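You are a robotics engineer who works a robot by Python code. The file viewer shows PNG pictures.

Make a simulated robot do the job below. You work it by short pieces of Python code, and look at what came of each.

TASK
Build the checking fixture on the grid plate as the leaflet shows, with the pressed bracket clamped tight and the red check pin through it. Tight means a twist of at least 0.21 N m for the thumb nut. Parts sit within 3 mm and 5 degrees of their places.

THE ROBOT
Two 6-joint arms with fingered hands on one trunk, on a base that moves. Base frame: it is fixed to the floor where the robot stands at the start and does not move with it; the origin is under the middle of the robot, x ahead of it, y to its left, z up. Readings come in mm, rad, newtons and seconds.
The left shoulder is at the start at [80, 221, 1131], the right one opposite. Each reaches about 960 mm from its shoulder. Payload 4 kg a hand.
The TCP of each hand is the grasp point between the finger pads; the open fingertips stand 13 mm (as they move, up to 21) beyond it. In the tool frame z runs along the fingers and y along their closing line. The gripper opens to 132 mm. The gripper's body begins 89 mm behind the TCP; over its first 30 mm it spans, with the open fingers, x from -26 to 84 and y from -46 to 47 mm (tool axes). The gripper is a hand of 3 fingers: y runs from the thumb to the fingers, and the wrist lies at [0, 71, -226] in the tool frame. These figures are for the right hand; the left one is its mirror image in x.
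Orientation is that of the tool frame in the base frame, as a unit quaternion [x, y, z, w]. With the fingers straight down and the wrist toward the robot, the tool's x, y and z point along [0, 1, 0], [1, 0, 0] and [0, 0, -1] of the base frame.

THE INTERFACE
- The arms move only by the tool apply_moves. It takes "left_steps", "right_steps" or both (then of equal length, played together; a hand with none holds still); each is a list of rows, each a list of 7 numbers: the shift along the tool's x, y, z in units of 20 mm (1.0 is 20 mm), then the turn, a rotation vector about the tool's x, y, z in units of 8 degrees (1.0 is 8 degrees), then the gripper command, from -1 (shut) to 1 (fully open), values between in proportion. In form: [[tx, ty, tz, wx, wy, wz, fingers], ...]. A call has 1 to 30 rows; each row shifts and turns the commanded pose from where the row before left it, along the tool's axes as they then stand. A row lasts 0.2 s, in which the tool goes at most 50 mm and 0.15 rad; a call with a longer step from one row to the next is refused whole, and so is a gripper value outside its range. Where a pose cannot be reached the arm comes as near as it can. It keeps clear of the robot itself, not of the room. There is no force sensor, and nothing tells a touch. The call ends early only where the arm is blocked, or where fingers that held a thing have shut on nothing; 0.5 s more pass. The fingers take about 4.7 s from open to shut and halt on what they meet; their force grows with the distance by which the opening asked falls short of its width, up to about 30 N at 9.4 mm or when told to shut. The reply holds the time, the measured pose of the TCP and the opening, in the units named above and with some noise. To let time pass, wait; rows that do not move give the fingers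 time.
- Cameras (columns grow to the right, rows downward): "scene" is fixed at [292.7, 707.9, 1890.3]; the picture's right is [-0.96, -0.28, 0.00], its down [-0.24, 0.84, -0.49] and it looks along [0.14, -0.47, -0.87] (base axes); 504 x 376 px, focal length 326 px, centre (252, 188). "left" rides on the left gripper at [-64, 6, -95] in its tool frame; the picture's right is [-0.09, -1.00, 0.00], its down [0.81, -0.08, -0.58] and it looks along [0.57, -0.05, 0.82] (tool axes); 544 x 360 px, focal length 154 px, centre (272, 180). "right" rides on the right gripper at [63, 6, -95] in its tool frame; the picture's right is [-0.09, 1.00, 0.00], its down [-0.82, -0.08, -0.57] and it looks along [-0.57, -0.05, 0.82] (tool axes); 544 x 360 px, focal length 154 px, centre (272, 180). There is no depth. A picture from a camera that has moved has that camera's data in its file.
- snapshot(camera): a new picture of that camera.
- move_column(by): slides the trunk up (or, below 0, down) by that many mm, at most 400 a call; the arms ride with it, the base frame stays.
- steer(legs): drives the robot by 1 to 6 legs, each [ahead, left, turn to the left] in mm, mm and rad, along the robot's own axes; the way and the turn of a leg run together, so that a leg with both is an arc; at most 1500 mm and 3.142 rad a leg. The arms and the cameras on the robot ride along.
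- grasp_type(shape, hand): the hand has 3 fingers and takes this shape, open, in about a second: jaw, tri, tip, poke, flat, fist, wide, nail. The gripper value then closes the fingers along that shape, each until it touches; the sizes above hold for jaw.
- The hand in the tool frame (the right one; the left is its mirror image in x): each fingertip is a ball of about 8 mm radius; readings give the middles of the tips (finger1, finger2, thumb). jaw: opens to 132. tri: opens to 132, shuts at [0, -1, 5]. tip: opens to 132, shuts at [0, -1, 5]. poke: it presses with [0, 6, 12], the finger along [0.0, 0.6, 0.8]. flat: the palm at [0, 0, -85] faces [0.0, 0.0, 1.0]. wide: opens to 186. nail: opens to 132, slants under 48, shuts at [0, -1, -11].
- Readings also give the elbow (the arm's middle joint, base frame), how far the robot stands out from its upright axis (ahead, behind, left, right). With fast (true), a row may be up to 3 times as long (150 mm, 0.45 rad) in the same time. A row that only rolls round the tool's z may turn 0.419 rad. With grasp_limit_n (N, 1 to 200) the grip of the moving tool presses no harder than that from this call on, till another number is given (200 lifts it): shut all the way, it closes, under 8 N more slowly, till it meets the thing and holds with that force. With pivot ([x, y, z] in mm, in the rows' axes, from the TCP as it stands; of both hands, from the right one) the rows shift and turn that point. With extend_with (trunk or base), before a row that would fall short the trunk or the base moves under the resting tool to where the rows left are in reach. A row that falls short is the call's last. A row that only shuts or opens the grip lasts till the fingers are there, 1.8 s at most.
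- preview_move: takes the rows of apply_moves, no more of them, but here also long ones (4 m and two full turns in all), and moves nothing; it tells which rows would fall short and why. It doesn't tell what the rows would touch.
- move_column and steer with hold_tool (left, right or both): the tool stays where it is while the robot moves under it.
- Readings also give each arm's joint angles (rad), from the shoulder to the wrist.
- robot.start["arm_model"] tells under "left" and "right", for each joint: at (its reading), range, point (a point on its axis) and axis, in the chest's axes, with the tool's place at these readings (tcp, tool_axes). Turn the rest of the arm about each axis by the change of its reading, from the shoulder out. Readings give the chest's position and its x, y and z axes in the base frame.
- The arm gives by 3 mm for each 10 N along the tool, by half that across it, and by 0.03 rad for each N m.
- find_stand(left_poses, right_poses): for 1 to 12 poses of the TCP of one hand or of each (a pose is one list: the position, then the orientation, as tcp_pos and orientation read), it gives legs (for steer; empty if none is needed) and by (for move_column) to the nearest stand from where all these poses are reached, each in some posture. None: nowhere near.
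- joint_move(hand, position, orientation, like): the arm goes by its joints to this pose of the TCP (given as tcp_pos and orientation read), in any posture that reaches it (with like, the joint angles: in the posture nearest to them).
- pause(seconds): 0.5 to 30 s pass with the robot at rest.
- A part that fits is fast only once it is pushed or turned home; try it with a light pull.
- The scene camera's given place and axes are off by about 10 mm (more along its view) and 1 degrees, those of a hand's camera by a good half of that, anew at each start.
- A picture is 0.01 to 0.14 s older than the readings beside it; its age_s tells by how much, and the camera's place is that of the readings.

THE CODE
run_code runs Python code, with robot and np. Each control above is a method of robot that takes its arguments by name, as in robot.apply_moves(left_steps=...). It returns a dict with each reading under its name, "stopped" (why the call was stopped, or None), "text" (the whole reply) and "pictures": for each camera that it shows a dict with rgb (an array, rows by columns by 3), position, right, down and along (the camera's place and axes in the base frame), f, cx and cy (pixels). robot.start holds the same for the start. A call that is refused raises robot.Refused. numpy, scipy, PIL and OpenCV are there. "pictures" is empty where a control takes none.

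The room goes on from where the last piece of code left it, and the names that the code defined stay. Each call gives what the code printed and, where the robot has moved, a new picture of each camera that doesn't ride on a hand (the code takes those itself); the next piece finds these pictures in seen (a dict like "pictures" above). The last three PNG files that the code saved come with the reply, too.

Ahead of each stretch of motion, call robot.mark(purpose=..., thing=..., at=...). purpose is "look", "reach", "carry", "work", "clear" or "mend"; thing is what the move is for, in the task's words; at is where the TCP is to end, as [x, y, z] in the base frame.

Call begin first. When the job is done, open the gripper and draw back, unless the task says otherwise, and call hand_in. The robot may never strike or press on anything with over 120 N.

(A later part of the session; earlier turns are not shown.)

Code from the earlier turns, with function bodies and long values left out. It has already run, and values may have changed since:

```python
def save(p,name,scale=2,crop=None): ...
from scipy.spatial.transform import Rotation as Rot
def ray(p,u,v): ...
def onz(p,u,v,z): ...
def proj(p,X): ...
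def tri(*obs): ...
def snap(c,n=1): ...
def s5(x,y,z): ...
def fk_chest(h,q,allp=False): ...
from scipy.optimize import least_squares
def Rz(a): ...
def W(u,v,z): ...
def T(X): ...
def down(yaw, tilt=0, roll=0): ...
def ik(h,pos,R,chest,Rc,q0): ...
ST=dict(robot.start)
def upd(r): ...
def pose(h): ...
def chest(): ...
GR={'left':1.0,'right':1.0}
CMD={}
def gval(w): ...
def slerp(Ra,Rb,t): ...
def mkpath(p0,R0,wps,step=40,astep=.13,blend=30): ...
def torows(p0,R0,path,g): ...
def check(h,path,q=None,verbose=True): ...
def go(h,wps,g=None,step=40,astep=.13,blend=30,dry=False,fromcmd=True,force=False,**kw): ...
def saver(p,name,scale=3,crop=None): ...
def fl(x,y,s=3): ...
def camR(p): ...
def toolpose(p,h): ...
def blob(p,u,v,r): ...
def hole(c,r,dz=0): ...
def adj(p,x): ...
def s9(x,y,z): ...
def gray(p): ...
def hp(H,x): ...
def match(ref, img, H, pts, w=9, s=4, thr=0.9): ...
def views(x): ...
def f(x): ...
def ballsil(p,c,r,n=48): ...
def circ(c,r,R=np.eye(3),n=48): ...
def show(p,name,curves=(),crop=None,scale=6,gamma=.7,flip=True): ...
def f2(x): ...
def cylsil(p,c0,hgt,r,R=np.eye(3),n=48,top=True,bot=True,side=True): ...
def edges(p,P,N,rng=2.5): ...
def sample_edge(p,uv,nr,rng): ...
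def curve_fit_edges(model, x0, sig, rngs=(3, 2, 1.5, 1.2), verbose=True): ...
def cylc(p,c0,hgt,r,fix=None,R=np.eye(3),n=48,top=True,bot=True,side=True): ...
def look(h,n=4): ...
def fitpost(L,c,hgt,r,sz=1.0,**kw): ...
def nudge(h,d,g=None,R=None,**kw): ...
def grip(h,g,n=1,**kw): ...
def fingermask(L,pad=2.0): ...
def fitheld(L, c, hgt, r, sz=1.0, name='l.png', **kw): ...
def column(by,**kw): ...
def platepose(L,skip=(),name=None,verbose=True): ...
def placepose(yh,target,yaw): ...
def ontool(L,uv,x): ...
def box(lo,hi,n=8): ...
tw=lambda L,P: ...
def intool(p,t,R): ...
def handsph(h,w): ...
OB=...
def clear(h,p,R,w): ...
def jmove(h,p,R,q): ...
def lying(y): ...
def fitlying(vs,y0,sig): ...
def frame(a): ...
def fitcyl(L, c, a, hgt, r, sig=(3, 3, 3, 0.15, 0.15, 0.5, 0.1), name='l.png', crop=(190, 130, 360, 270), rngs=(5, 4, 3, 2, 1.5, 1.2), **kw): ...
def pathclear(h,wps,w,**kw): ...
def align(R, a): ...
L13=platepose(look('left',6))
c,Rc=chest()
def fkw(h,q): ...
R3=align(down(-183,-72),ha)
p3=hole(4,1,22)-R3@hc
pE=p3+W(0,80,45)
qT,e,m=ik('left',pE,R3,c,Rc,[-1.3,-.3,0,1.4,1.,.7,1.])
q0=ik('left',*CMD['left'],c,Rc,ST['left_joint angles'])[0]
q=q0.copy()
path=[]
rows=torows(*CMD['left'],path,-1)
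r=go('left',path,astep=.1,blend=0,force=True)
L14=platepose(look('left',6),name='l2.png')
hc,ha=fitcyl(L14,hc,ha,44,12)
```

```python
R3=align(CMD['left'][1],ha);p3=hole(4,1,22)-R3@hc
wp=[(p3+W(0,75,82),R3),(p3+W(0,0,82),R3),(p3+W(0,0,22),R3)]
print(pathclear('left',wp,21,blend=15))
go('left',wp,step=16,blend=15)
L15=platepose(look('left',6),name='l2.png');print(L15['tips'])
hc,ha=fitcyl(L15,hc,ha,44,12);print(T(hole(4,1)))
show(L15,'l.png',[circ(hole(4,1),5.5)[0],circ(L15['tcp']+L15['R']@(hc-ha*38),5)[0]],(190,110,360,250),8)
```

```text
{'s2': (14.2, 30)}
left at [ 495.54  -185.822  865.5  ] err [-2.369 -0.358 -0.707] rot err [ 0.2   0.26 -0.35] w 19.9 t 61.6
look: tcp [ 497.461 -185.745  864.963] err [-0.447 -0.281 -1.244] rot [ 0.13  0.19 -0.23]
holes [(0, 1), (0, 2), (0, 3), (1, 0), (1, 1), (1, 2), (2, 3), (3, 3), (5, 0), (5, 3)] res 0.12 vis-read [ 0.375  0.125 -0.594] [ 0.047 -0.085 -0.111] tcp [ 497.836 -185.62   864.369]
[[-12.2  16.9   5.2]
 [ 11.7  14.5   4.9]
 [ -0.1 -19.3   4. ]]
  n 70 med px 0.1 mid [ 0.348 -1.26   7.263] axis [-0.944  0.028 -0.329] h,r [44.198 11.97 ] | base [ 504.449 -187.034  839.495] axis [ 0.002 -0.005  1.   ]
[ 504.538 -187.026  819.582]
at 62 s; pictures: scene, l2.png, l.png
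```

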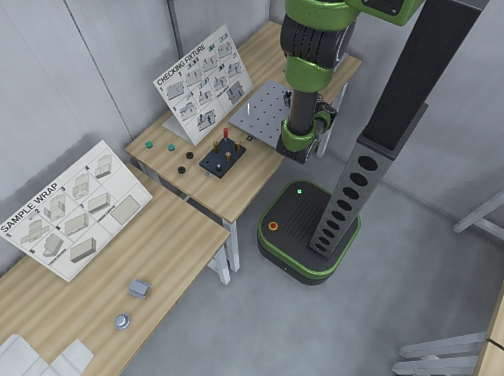

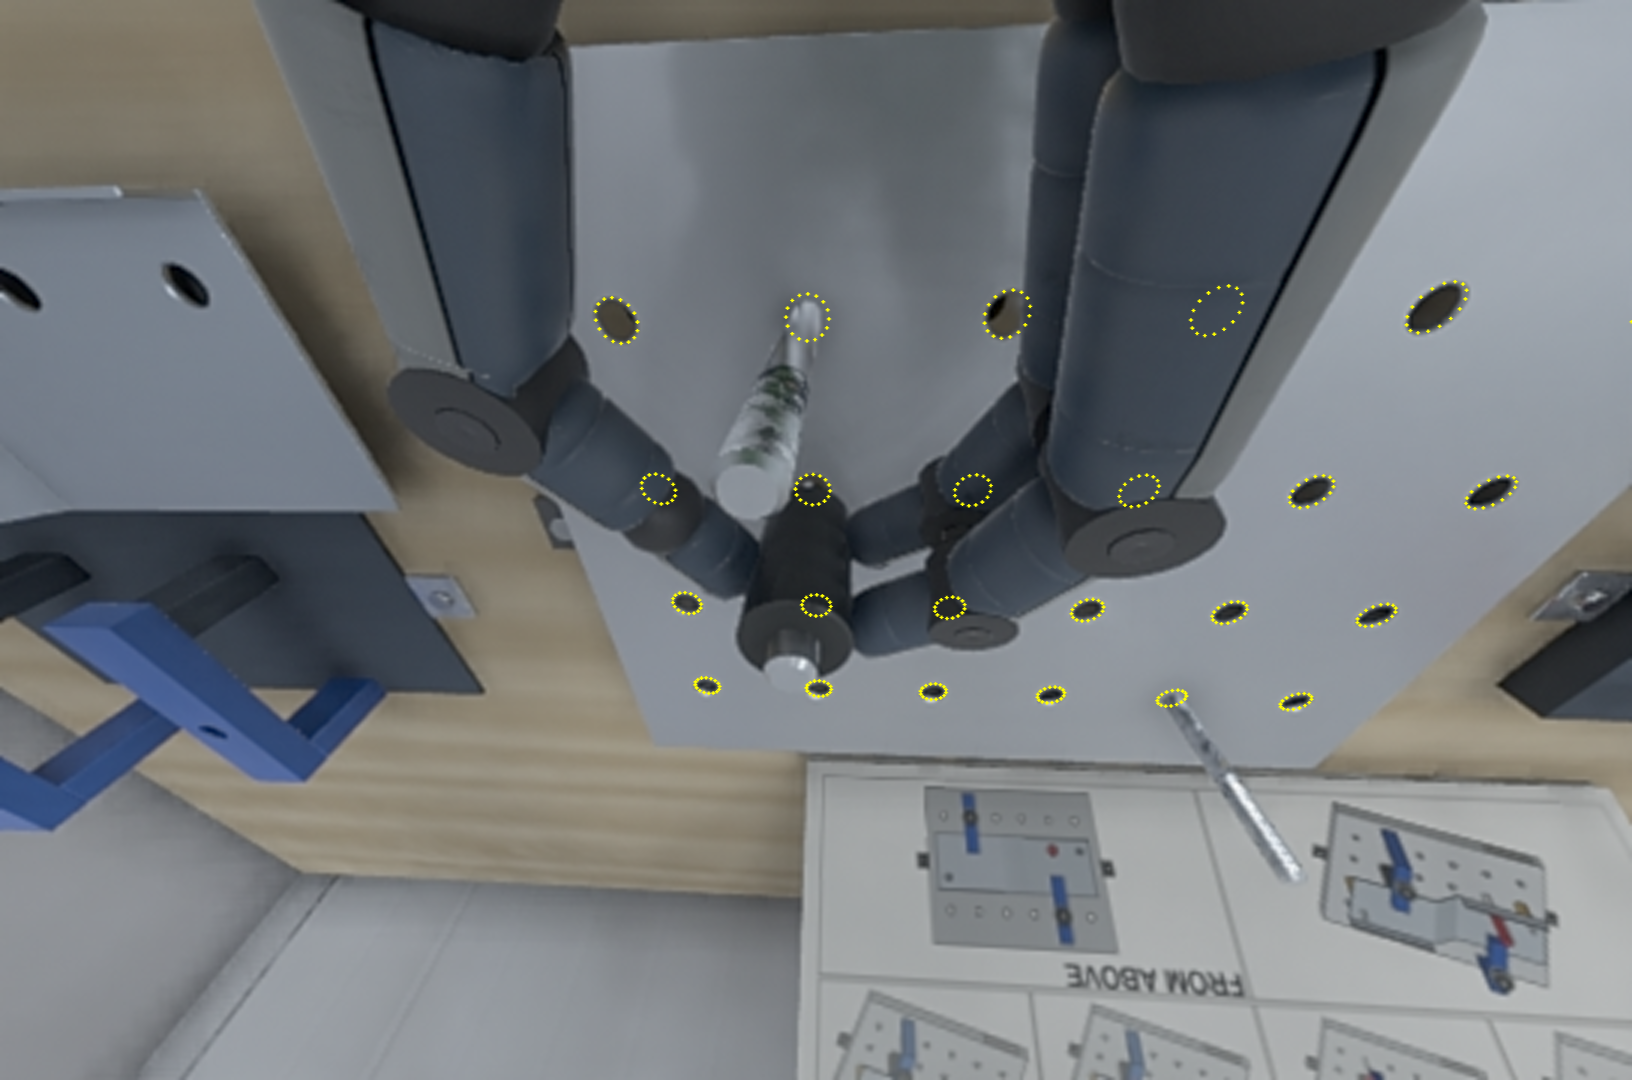

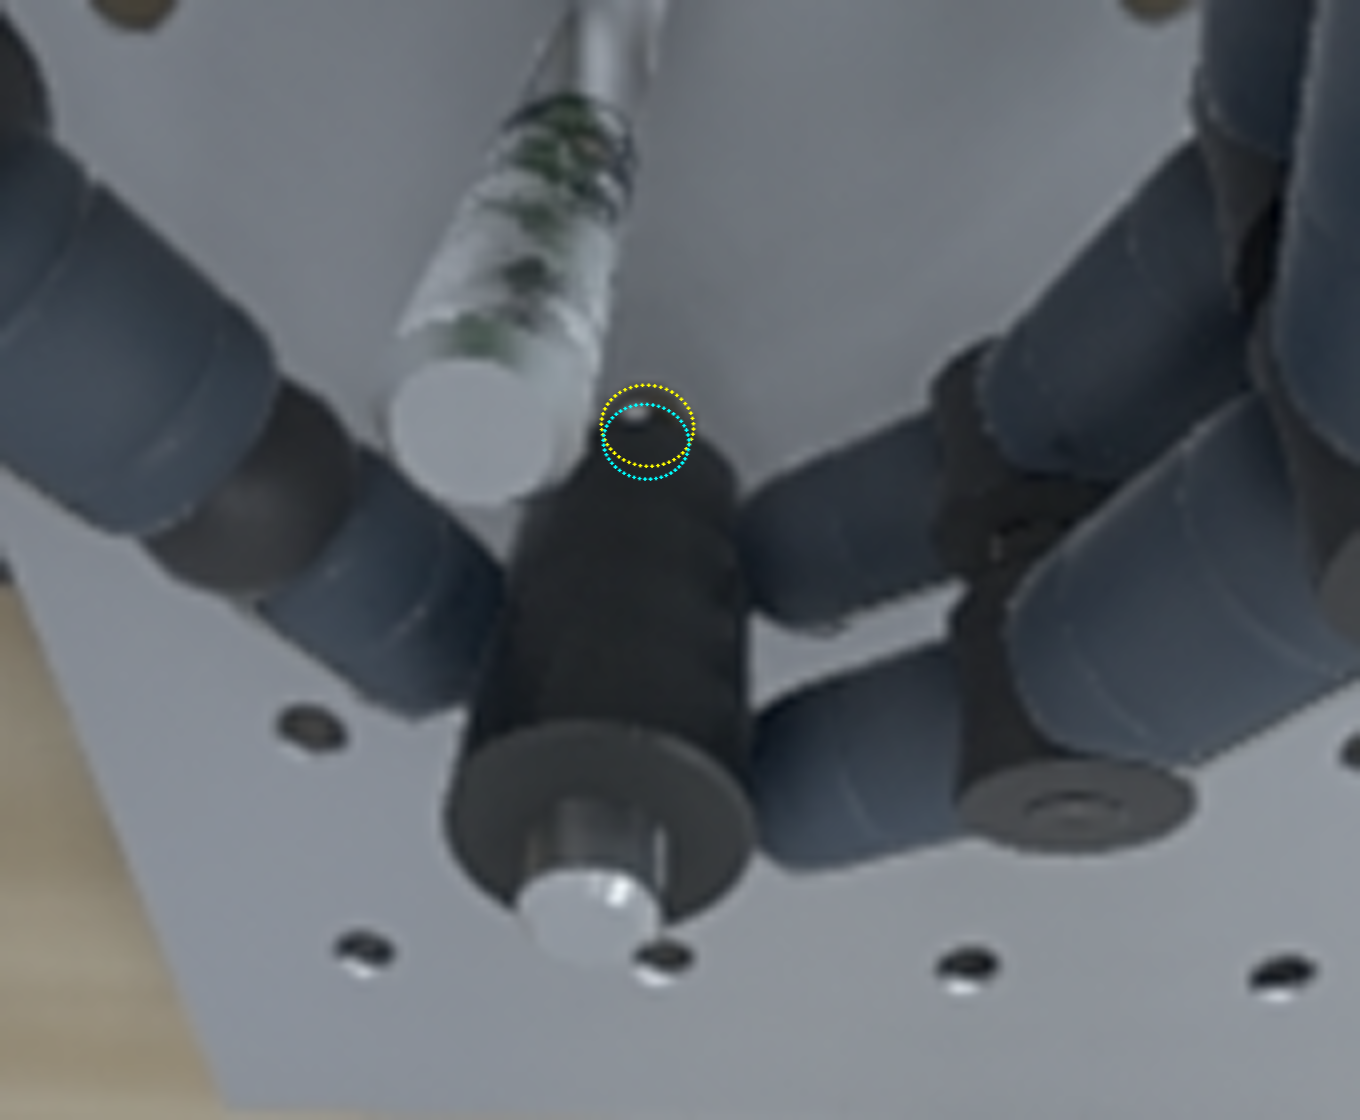

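```python
robot.mark(purpose='carry',thing='tall black post',at=p3.tolist())
nudge('left',W(.4,0,-11),step=4)
L=platepose(look('left',4));h2,a2=fitcyl(L,hc,ha,44,12,name='l0.png')
if np.linalg.norm(h2-hc)<1.5 and np.linalg.norm(a2-ha)<.05:
    nudge('left',W(0,0,-10.5),step=4)
    L=platepose(look('left',4));h2,a2=fitcyl(L,hc,ha,44,12)
```

```text
left at [ 498.256 -185.684  854.1  ] err [-0.052 -0.221 -1.107] rot err [ 0.13  0.25 -0.26] w 20.0 t 62.5
look: tcp [ 498.286 -185.207  854.493] err [-0.023  0.256 -0.714] rot [ 0.11  0.25 -0.32]
holes [(0, 1), (0, 2), (0, 3), (1, 0), (1, 1), (1, 2), (2, 2), (2, 3), (3, 3), (4, 3), (5, 2), (5, 3)] res 0.1 vis-read [ 0.453  0.267 -0.913] [ 0.105 -0.051 -0.112] tcp [ 498.739 -184.941  853.58 ]
  n 72 med px 0.1 mid [ 0.216 -1.428  7.273] axis [-0.935  0.049 -0.351] h,r [43.999 12.001] | base [ 505.901 -187.051  828.931] axis [-0.021  0.018  1.   ]
left at [ 496.556 -185.984  844.8  ] err [-1.752 -0.52   0.093] rot err [ 0.05  0.14 -0.31] w 20.0 t 63.5
look: tcp [ 497.968 -184.979  843.971] err [-0.341  0.484 -0.736] rot [ 0.06  0.19 -0.28]
holes [(0, 1), (0, 2), (0, 3), (1, 0), (1, 1), (1, 2), (2, 2), (2, 3), (3, 3), (4, 3), (5, 3)] res 0.11 vis-read [ 0.412  0.254 -0.607] [ 0.083 -0.058 -0.077] tcp [ 498.38  -184.725  843.365]
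  n 56 med px 0.11 mid [ 0.036 -1.675  7.045] axis [-0.931  0.059 -0.359] h,r [43.962 12.009] | base [ 505.572 -187.309  818.986] axis [-0.03   0.028  0.999]
at 63 s; pictures: scene, l0.png, l.png
```

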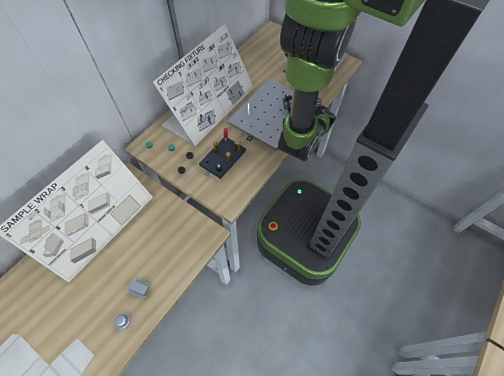

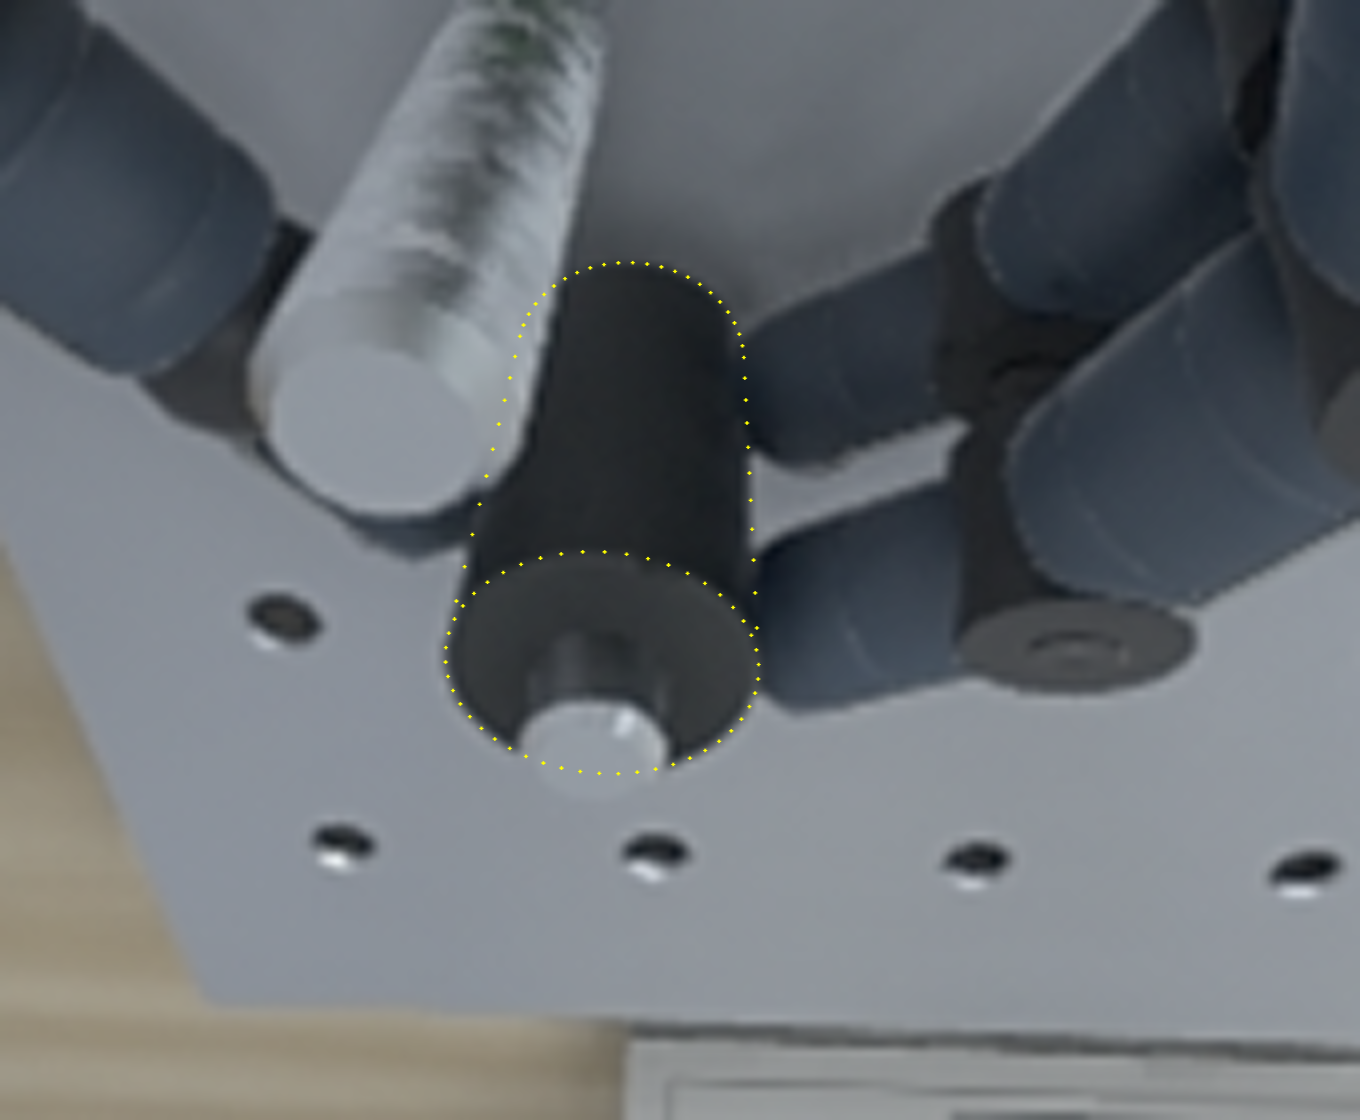

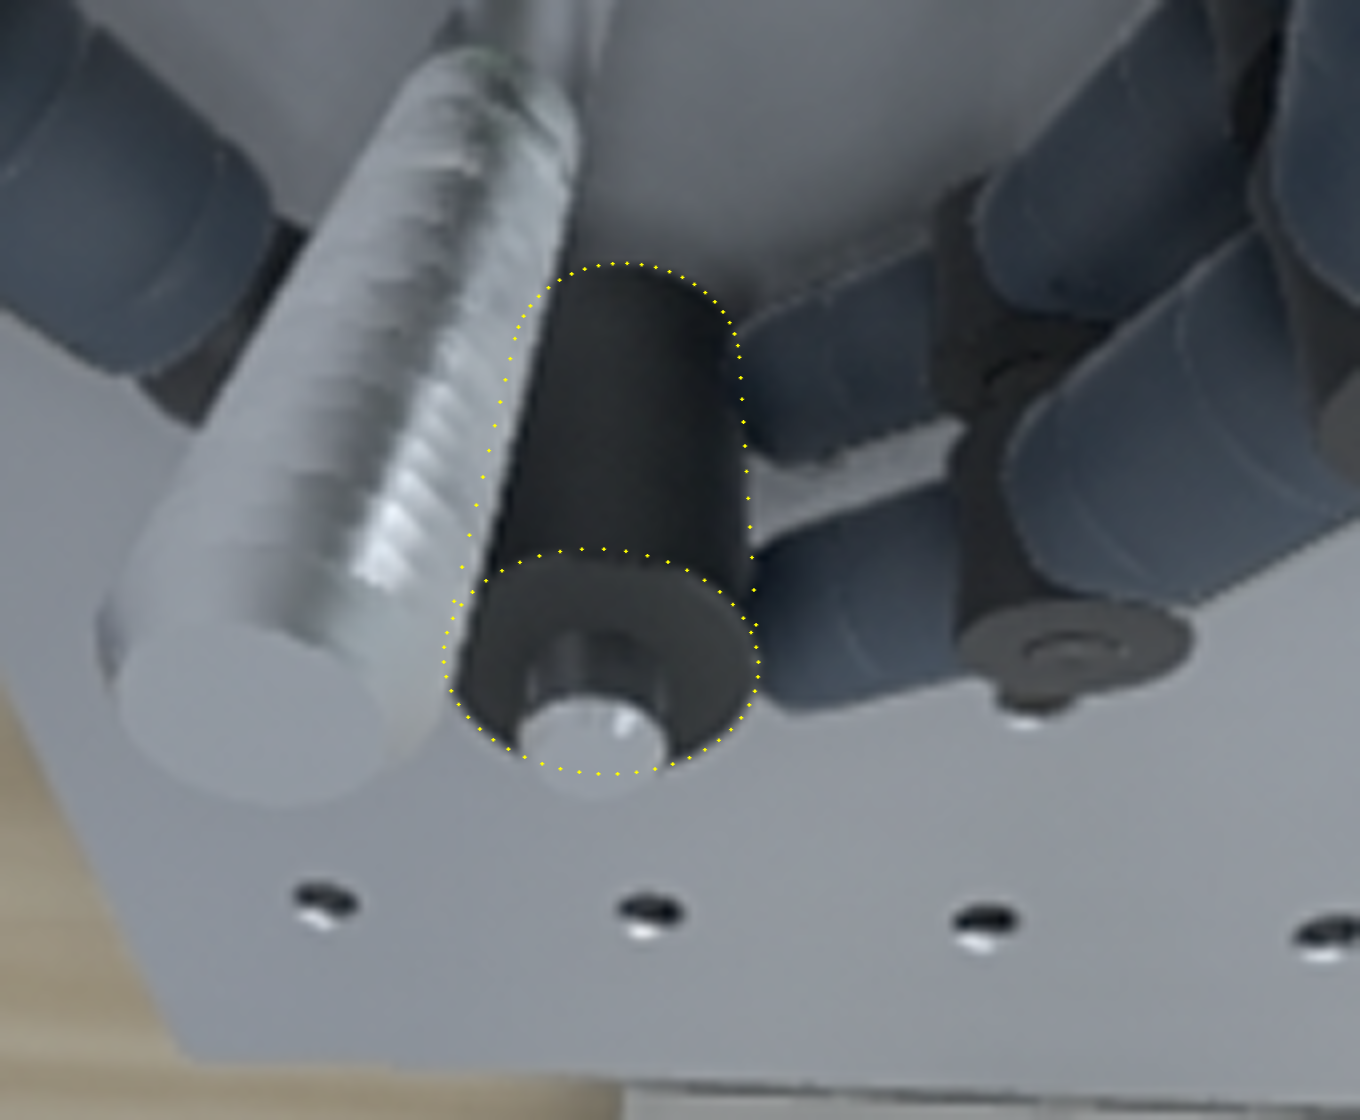

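```python
robot.mark(purpose='work',thing='tall black post',at=p3.tolist())
nudge('left',W(.5,-.8,-3),step=2)
L=platepose(look('left',4));h2,a2=fitcyl(L,hc,ha,44,12,name='l0.png')
nudge('left',W(0,0,4.5),step=2.5)
L=platepose(look('left',4));h3,a3=fitcyl(L,h2,a2,44,12)
```

```text
left at [ 498.418 -184.668  843.4  ] err [-0.39   1.596  1.693] rot err [ 0.08  0.15 -0.16] w 20.0 t 64.2
look: tcp [ 498.94  -185.165  843.776] err [0.132 1.099 2.068] rot [ 0.08  0.02 -0.32]
holes [(0, 1), (0, 2), (0, 3), (1, 0), (1, 1), (1, 2), (2, 2), (2, 3), (3, 3), (4, 3), (5, 3)] res 0.13 vis-read [ 0.038 -0.142 -1.02 ] [-0.016 -0.114 -0.082] tcp [ 498.978 -185.307  842.755]
  n 63 med px 0.11 mid [-0.204 -1.707  7.104] axis [-0.941  0.046 -0.335] h,r [43.843 12.027] | base [ 505.772 -187.603  818.633] axis [-0.006  0.013  1.   ]
left at [ 498.402 -186.376  845.6  ] err [-0.407 -0.112 -0.607] rot err [ 0.12  0.32 -0.24] w 20.0 t 65.0
look: tcp [ 498.344 -185.053  846.223] err [-0.465  1.211  0.016] rot [ 0.2   0.39 -0.38]
holes [(0, 1), (0, 2), (0, 3), (1, 0), (1, 1), (1, 2), (2, 2), (2, 3), (3, 3), (4, 3), (5, 3)] res 0.1 vis-read [ 0.698  0.001 -1.651] [ 0.18  -0.086 -0.1  ] tcp [ 499.042 -185.052  844.572]
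  n 70 med px 0.19 mid [ 0.425 -1.458  7.489] axis [-0.938  0.046 -0.344] h,r [44.284 11.951] | base [ 506.134 -187.058  819.495] axis [-0.012  0.012  1.   ]
at 65 s; pictures: scene, l0.png, l.png
```

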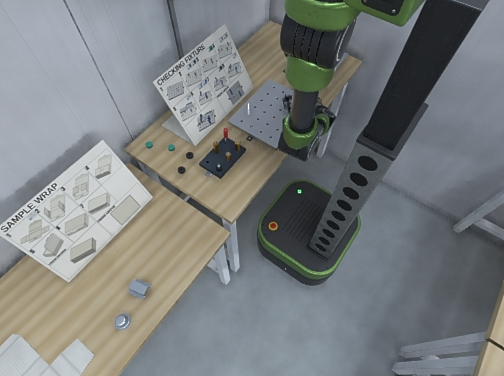

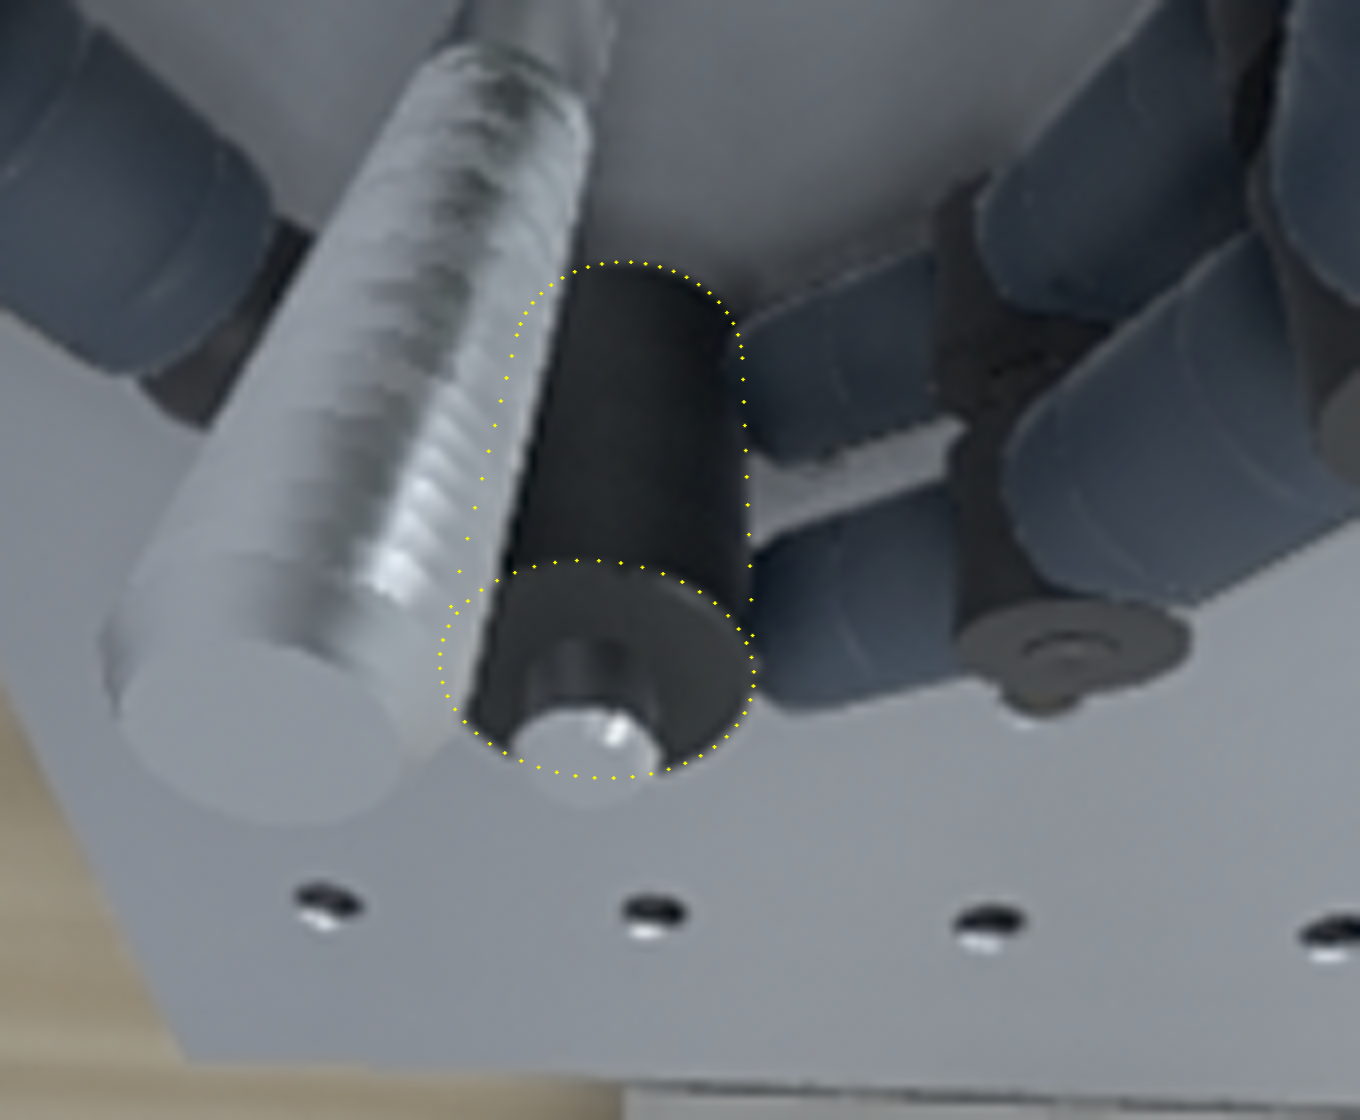

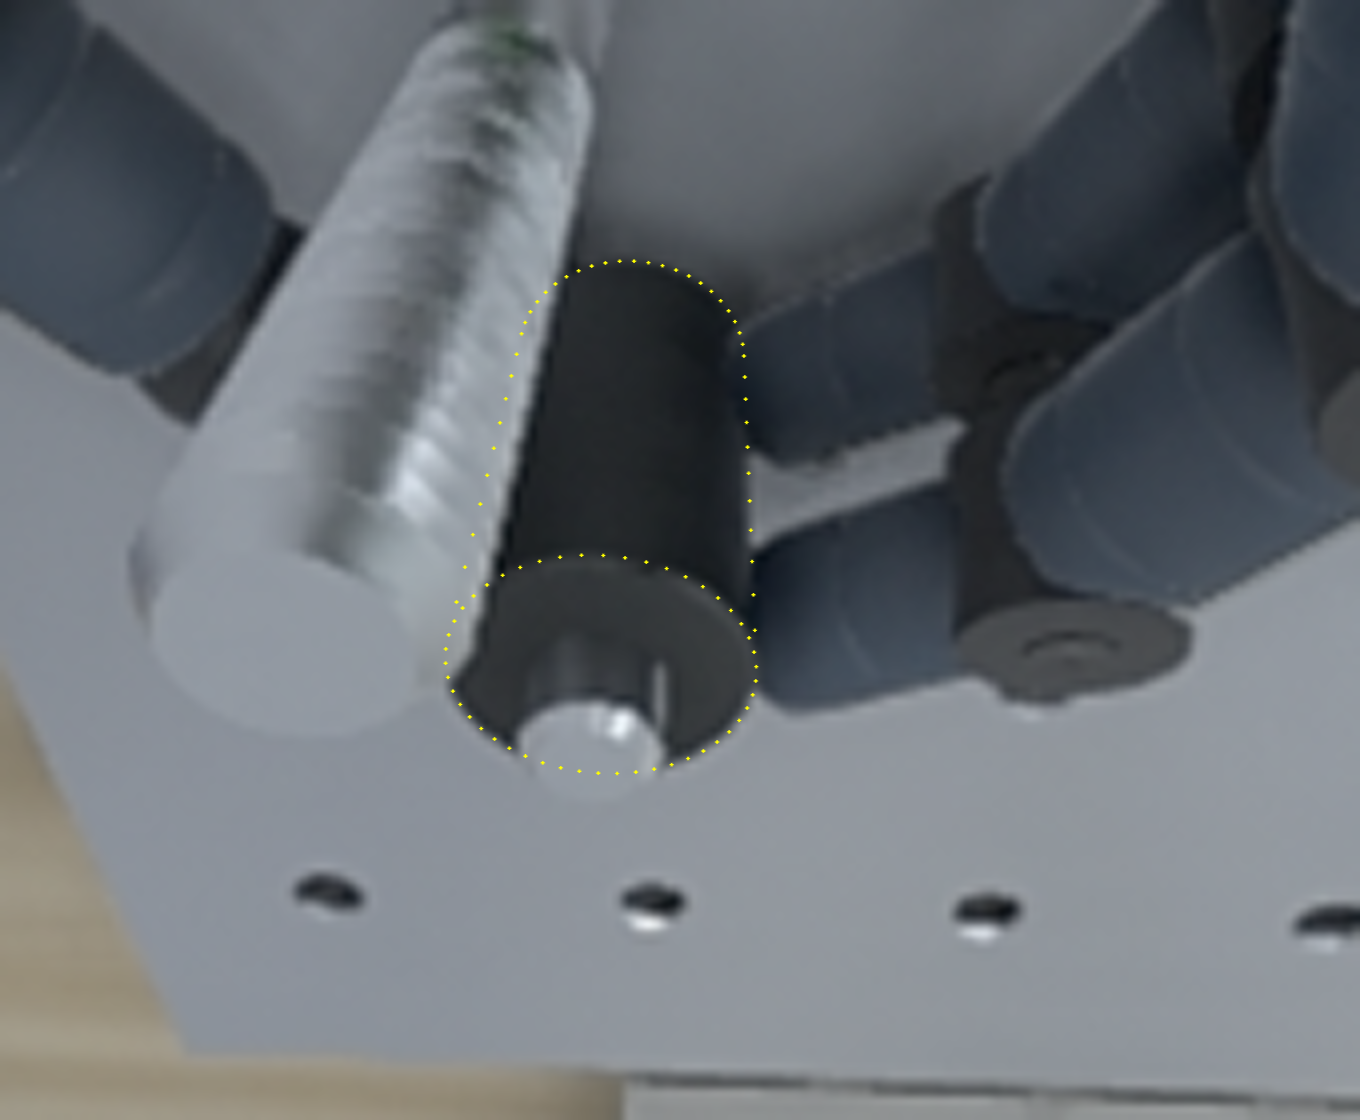

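```python
nudge('left',W(0,-.5,-3.2),step=2)
robot.mark(purpose='clear',thing='tall black post',at=(p3+W(0,0,85)).tolist())
grip('left',gval(40))
go('left',[(p3+W(0,0,85),R3),(p3+W(0,70,95),R3)],step=30,blend=15)
L=platepose(look('left',4));fitpost(L,T(hole(4,1)),44,12)
OB['bt']=(*T(hole(4,1))[:2],872,12)
RB=down(-125,0,2.5);pB=W(525.7,263.9,830)-RB@[0,2.5,4.3]
def wristpath(h,pts,RE,qg,n=20):
    c,Rc=chest();qT,e,m=ik(h,pts[-1],RE,c,Rc,qg);print('end',qT,e,m)
    q0=ik(h,*CMD[h],c,Rc,ST[h+'_joint angles'])[0];q=q0.copy();out=[]
    P=[a for a,b in mkpath(CMD[h][0],RE,[(p,RE) for p in pts],step=2)]
    for t in np.linspace(0,1,n+1)[1:]:
        q[4:]=q0[4:]+(qT-q0)[4:]*t;pt=P[int(round(t*(len(P)-1)))]
        q[[0,1,3]]=least_squares(lambda x:fkw(h,np.r_[x[0],x[1],0,x[2],q[4:]])[0]-pt,q[[0,1,3]]).x
        out.append(fkw(h,q))
    out[-1]=(pts[-1],RE);return out
path=wristpath('left',[W(510,130,945),pB+W(0,0,70)],RB,[0,-.3,0,1.8,.5,-1.1,2.3])
print(pathclear('left',path,40,blend=0),clear('left',pB,RB,40))
go('left',path,blend=0,dry=True)
```

```text
left at [ 497.795 -186.172  844.1  ] err [-1.013  0.592  1.093] rot err [ 0.15  0.16 -0.25] w 20.0 t 65.7
w 39.2 [[-11.9, 27.1, 6.0], [12.1, 27.6, 5.4], [0.6, -29.5, 4.0]] t 67.1
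left at [ 496.886 -115.841  938.   ] err [-1.023 -0.377 -1.207] rot err [-0.04  0.29 -0.21] w 39.2 t 68.9
look: tcp [ 497.564 -115.107  938.418] err [-0.344  0.357 -0.789] rot [ 0.13  0.31 -0.36]
holes [(2, 0), (2, 1), (2, 2), (2, 3), (3, 0), (3, 1), (3, 2), (3, 3), (5, 3)] res 0.06 vis-read [ 0.639  0.209 -1.401] [-0.01  -0.081 -0.095] tcp [ 498.204 -114.898  937.017]
  n 72 med px 0.28 post [ 505.456 -188.156  818.949] in tool [105.103 -76.663  49.351]
end [ 0.4   -0.37   0.     2.063  0.557 -1.343  2.106] 0.0 0.5
{} {'table': (18.6, 24), 'rack': (0.6, 24), 'br1': (11.9, 32), 'bs': (8.6, 0)}
plan 14 rows; margin 0.36 err 0 q [ 0.4   -0.37   0.     2.063  0.557 -1.343  2.106]
left hand would fall short: row 11, 12, 13, 14 (row 11: the arm would meet the robot's body; short by 23.0 mm and 0.122 rad; another posture of the arm reaches the last pose; with extend_with the robot looks for a place from which the rows are in reach)
left fingertips at the last pose, as now bent (base frame): [[580.0, 96.0, 899.0], [560.0, 82.0, 900.0], [602.0, 43.0, 899.0]]
at 69 s; pictures: scene
```

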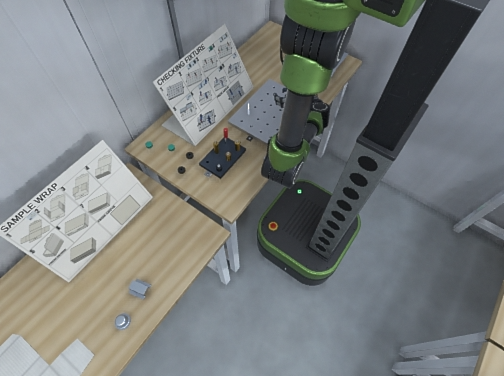

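```python
for yaw,mid in[(-125,W(560,100,935)),(-135,W(560,100,935)),(-140,W(575,80,935))]:
    RB=down(yaw,0,2.5);pB=W(525.7,263.9,830)-RB@[0,2.5,4.3]
    path=wristpath('left',[mid,pB+W(0,0,70)],RB,[0,-.3,0,1.8,.5,-1.1,2.3])
    print(pathclear('left',path,40,blend=0),clear('left',pB,RB,40))
    go('left',path+[(pB,RB)],blend=0,dry=True)
```

```text
end [ 0.4   -0.37   0.     2.063  0.557 -1.343  2.106] 0.0 0.5
{'br1': (20.0, 24)} {'table': (18.6, 24), 'rack': (0.6, 24), 'br1': (11.9, 32), 'bs': (8.6, 0)}
plan 15 rows; margin 0.43 err 0 q [ 0.399 -0.354  0.     1.847  0.592 -1.175  1.992]
left hand would fall short: row 11, 12, 13 (row 11: the arm would meet the robot's body; short by 24.0 mm and 0.122 rad; another posture of the arm reaches the last pose; with extend_with the robot looks for a place from which the rows are in reach)
left fingertips at the last pose, as now bent (base frame): [[579.0, 96.0, 829.0], [560.0, 83.0, 830.0], [602.0, 43.0, 829.0]]
end [ 0.418 -0.345  0.     2.045  0.608 -1.455  1.947] 0.0 0.52
{'br1': (21.8, 24)} {'table': (18.6, 24), 'rack': (0.6, 24), 'br1': (10.1, 32), 'br2': (21.3, 30), 'bs': (8.5, 0)}
plan 15 rows; margin 0.44 err 0 q [ 0.418 -0.33   0.     1.83   0.632 -1.291  1.829]
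left hand would fall short: row 10, 11, 12, 13 (row 10: the arm would meet the robot's body; short by 15.0 mm and 0.07 rad; another posture of the arm reaches the last pose; with extend_with the robot looks for a place from which the rows are in reach)
left fingertips at the last pose, as now bent (base frame): [[584.0, 97.0, 829.0], [562.0, 87.0, 830.0], [597.0, 40.0, 829.0]]
end [ 0.424 -0.332  0.     2.035  0.627 -1.511  1.873] 0.0 0.5
{'red': (22.1, 24), 'br1': (21.0, 24)} {'table': (18.6, 24), 'rack': (0.6, 24), 'br1': (10.6, 32), 'br2': (17.1, 30), 'bs': (8.5, 0)}
plan 15 rows; margin 0.45 err 0 q [ 0.424 -0.317  0.     1.82   0.644 -1.349  1.753]
left hand would fall short: row 10, 11, 12, 13 (row 10: the arm would meet the robot's body; short by 16.0 mm and 0.07 rad; another posture of the arm reaches the last pose; with extend_with the robot looks for a place from which the rows are in reach)
left fingertips at the last pose, as now bent (base frame): [[587.0, 97.0, 829.0], [564.0, 88.0, 830.0], [595.0, 39.0, 829.0]]
at 69 s; pictures: scene
```

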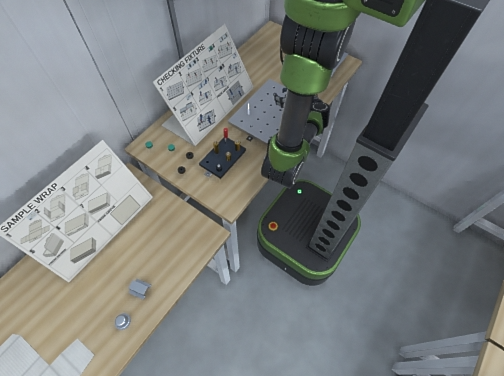

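```python
def lean(R,deg): return Rot.from_rotvec(W(0,1,0)*np.radians(deg)).as_matrix()@R
RB=down(-132,0,2.5);pB=W(525.7,263.9,830.5)-RB@[0,2.5,4.3]
path=wristpath('left',[W(545,60,935),W(530,200,915)],lean(RB,12),[0,-.3,0,1.8,.5,-1.1,2.3])
wp=path+[(pB+W(0,-18,70),lean(RB,9)),(pB+W(0,0,50),lean(RB,4)),(pB+W(0,0,25),RB)]
print(pathclear('left',wp,40,blend=10))
go('left',wp,blend=10,dry=True)
```

```text
end [ 0.137 -0.261  0.     2.024  0.458 -1.521  2.356] 0.0 0.49
{'br1': (15.0, 31), 'bs': (11.8, 0)}
plan 17 rows; margin 0.42 err 0 q [ 0.413 -0.347  0.     1.917  0.61  -1.315  1.919]
every row is in reach
left fingertips at the last pose, as now bent (base frame): [[583.0, 97.0, 855.0], [562.0, 85.0, 856.0], [599.0, 41.0, 854.0]]
at 69 s; pictures: scene
```

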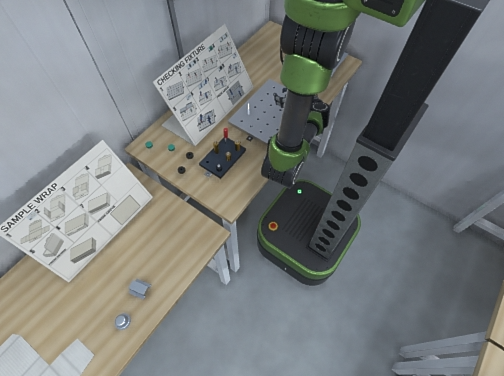

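```python
robot.mark(purpose='reach',thing='short black post',at=pB.tolist())
r=go('left',wp,blend=10,step=35,astep=.12);print(ST['left_joint angles'],ST['chest position'])
L=look('left',6)
y=fitpost(L,[525.7,263.9,818],20,12,sz=.7)
show(L,'l.png',[cylc(L,W(*y),20,12)[1]],(120,60,420,290),5)
```

```text
left at [523.198 -22.939 937.8  ] err [  -4.497 -285.042   78.113] rot err [  5.68 -58.95 -39.58] w 39.2 t 70.4
[-0.918, -0.595, 0.0, 1.927, 1.63, 0.014, 0.559] [160.1, -74.8, 1490.1]
look: tcp [525.23  -22.162 938.056] err [  -2.466 -284.265   78.369] rot [  5.8  -58.94 -39.75]
numpy/_core/fromnumeric.py:3860: RuntimeWarning: Mean of empty slice.
  return _methods._mean(a, axis=axis, dtype=dtype,
numpy/_core/_methods.py:144: RuntimeWarning: invalid value encountered in scalar divide
  ret = ret.dtype.type(ret / rcount)
  n 0 med px nan post [525.7 263.9 818. ] in tool [ 37.976 307.736  10.082]
at 70 s; pictures: scene, l.png
```

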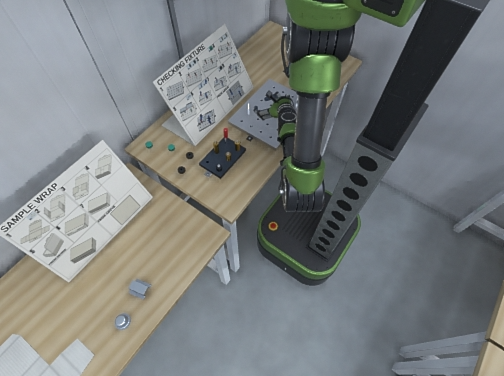

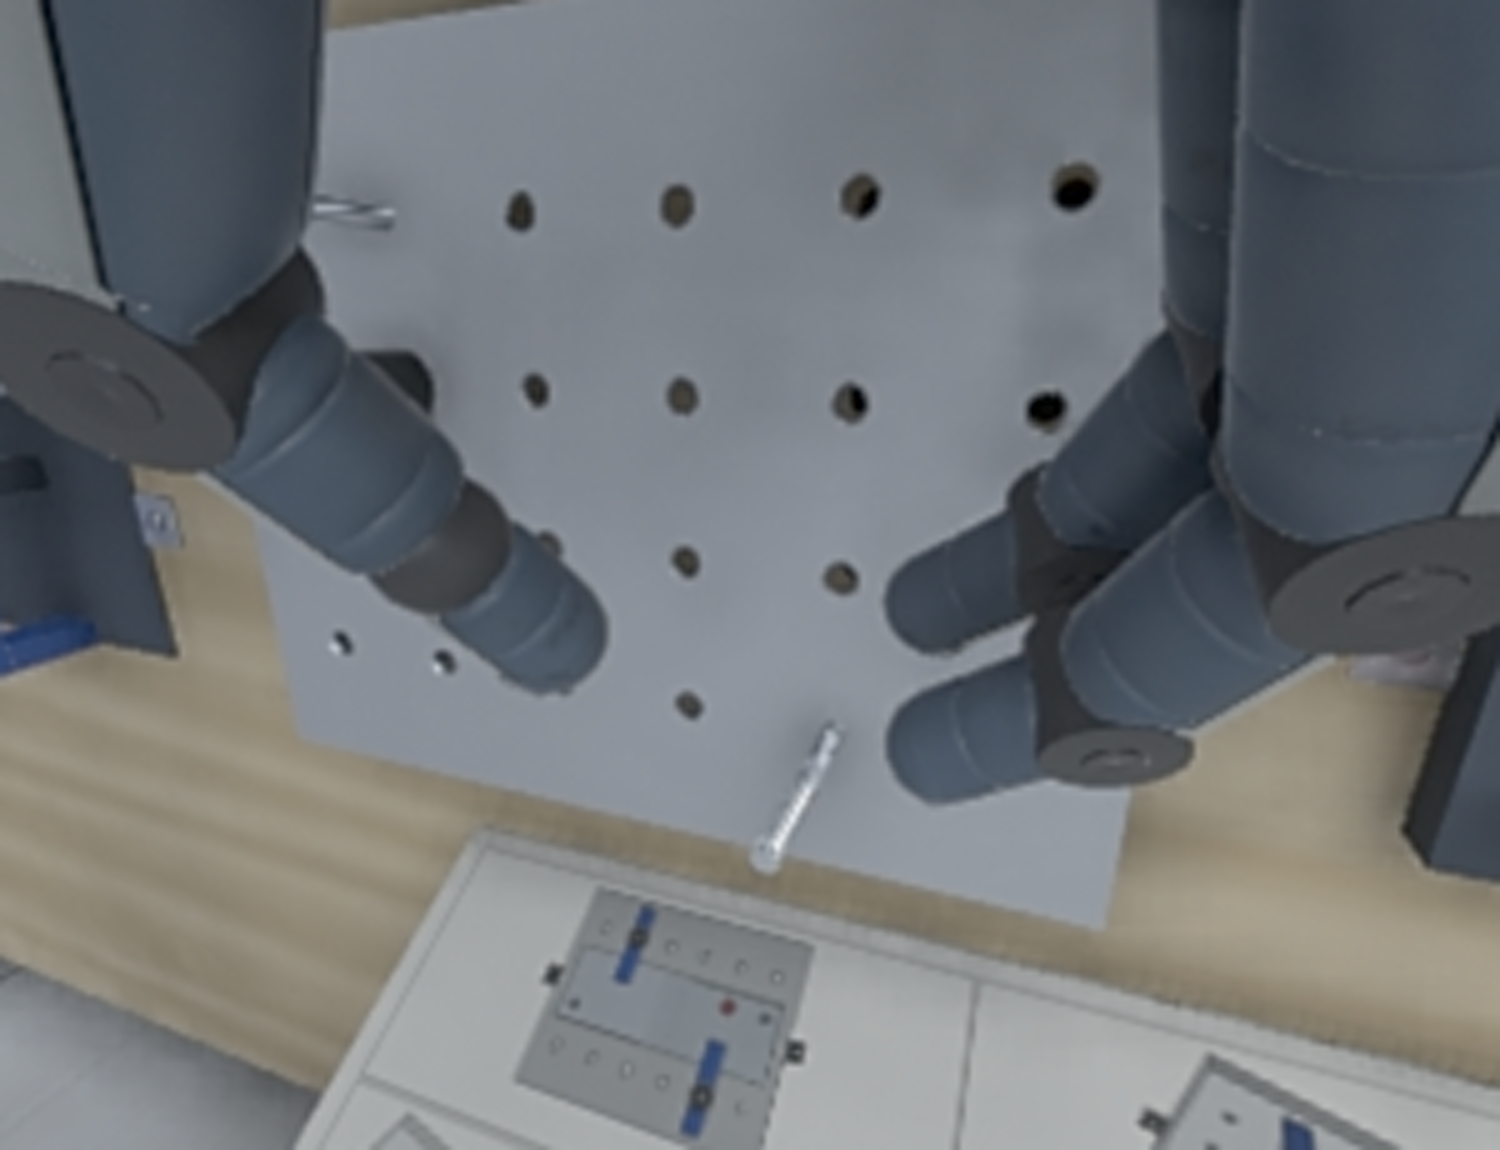

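```python
print(r['text']); print(robot.preview_move(left_steps=[[0,0,0,0,0,0,GR['left']]])['text'])
print(L['tcp']+L['tips']@L['R'].T)
```

```text
time: 70.4
left_tcp_pos: [483.8, -200.5, 937.8]
left_orientation: [0.108, 0.872, -0.212, 0.428]
left_width: 39.2
left_shape: jaw
left_fingertips: [[-11.9, 27.1, 6.0], [12.2, 28.1, 5.6], [0.6, -29.5, 4.0]]
left_joint angles: [-0.918, -0.595, 0.0, 1.927, 1.63, 0.014, 0.559]
left_elbow: [256.2, 275.2, 1161.9]
left hand out of reach, approached as far as the arm can: row 4 (row 4: the arm can't take that pose from this posture; short by 9.0 mm and 0.035 rad)
right_tcp_pos: [331.4, -367.0, 1541.8]
right_orientation: [0.82, 0.572, -0.002, -0.001]
right_width: 132.0
right_shape: jaw
right_fingertips: [[11.8, 73.3, 5.1], [-11.5, 73.9, 5.0], [-0.7, -75.0, 3.6]]
right_joint angles: [-0.026, 1.351, 0.0, 2.262, -0.017, 1.972, 0.014]
right_elbow: [508.0, -428.9, 1445.6]
left joints allow a turn about the tool's z of: [0.0, 0.0]
trunk travel left (down, up): [-743.0, 97.0]
robot x, y, heading: [158.3, -77.6, -0.351]
stands out: [526.0, 290.0, 442.0, 294.0]
chest position: [160.1, -74.8, 1490.1]
chest axes: [[0.9382, -0.3461, -0.0018], [0.3461, 0.9382, -0.0002], [0.0018, -0.0004, 1.0]]
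every row is in reach
left fingertips at the last pose, as now bent (base frame): [[506.0, -179.0, 936.0], [490.0, -178.0, 917.0], [476.0, -228.0, 943.0]]
[[ 507.496 -179.317  936.792]
 [ 492.909 -178.009  917.623]
 [ 477.45  -228.47   943.5  ]]
at 70 s; pictures: scene
```

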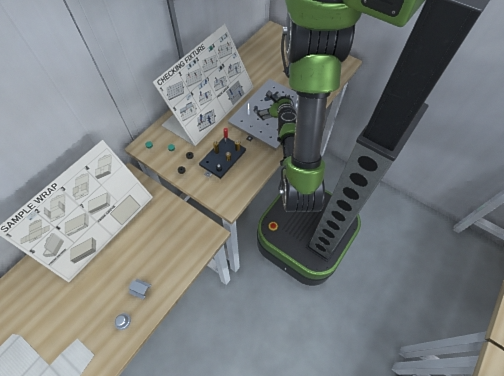

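```python
def upd(r):
    for k,v in r.items():
        if k!='pictures': ST[k]=v
    if not r.get('stopped') and 'out of reach' in r['text']: r['stopped']='fell short'
    if r.get('stopped'): print('STOPPED:',r['stopped'])
    return r
CMD['left']=(L['tcp'],L['R'])
def jclear(h,qT,w,n=12,verbose=True):
    q0=np.array(ST[h+'_joint angles'])
    for t in np.linspace(0,1,n):
        p,R=fkw(h,q0+(qT-q0)*t);print('  ',T(p),T(R[:,2]),clear(h,p,R,w))
pT,RTg=W(530,200,925),lean(RB,12)
qT=ik('left',pT,RTg,*chest(),[0,-.3,0,1.8,.5,-1.1,2.3])[0]
jclear('left',qT,40)
```

```text
[522.84  -22.728 938.324] [ 0.818 -0.194 -0.541] {}
   [535.267 -38.433 948.378] [ 0.786 -0.263 -0.559] {}
   [546.765 -47.653 954.37 ] [ 0.744 -0.316 -0.589] {}
   [557.261 -49.479 955.719] [ 0.691 -0.348 -0.633] {}
   [566.56  -43.09  952.542] [ 0.628 -0.356 -0.692] {}
   [574.186 -27.911 945.684] [ 0.553 -0.336 -0.762] {}
   [579.299  -3.838 936.63 ] [ 0.464 -0.29  -0.837] {}
   [580.752  28.53  927.301] [ 0.359 -0.223 -0.907] {}
   [577.289  67.735 919.78 ] [ 0.234 -0.143 -0.962] {}
   [567.86  111.45  915.999] [ 0.089 -0.064 -0.994] {'red': (12.1, 0)}
   [551.974 156.648 917.461] [-0.071 -0.001 -0.997] {'red': (12.9, 24)}
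   [529.987 199.974 925.018] [-0.239  0.029 -0.97 ] {}
at 70 s; pictures: none, as the robot has not moved
```

```python
pT,RTg=W(530,215,945),lean(RB,15)
qT=ik('left',pT,RTg,*chest(),qT)[0]
r=jmove('left',pT,RTg,qT)
assert not r['stopped']
wp=[(pB+W(0,-10,70),lean(RB,10)),(pB+W(0,0,50),lean(RB,5)),(pB+W(0,0,25),RB)]
print(pathclear('left',wp,40,blend=10))
r=go('left',wp,blend=10,step=25,astep=.1)
L=look('left',6)
y=fitpost(L,[525.7,263.9,818],20,12,sz=.7)
show(L,'l.png',[cylc(L,W(*y),20,12)[1]],(120,60,420,290),5)
```

```text
[530.108 216.249 945.6  ] [0.183, -0.216, 0.0, 2.079, 0.464, -1.677, 2.381] 73.4 [160.4, -75.2, 1490.1]
{'br1': (15.0, 31), 'bs': (11.8, 0)}
left at [528.215 261.213 860.   ] err [ 0.52  -0.89   0.313] rot err [-0.19  0.25  0.02] w 39.3 t 75.0
look: tcp [529.926 262.695 860.787] err [2.231 0.591 1.1  ] rot [ 0.04  0.26 -0.03]
  n 73 med px 0.29 post [526.426 262.387 814.912] in tool [ 2.453  0.215 45.944]
at 75 s; pictures: scene, l.png
```

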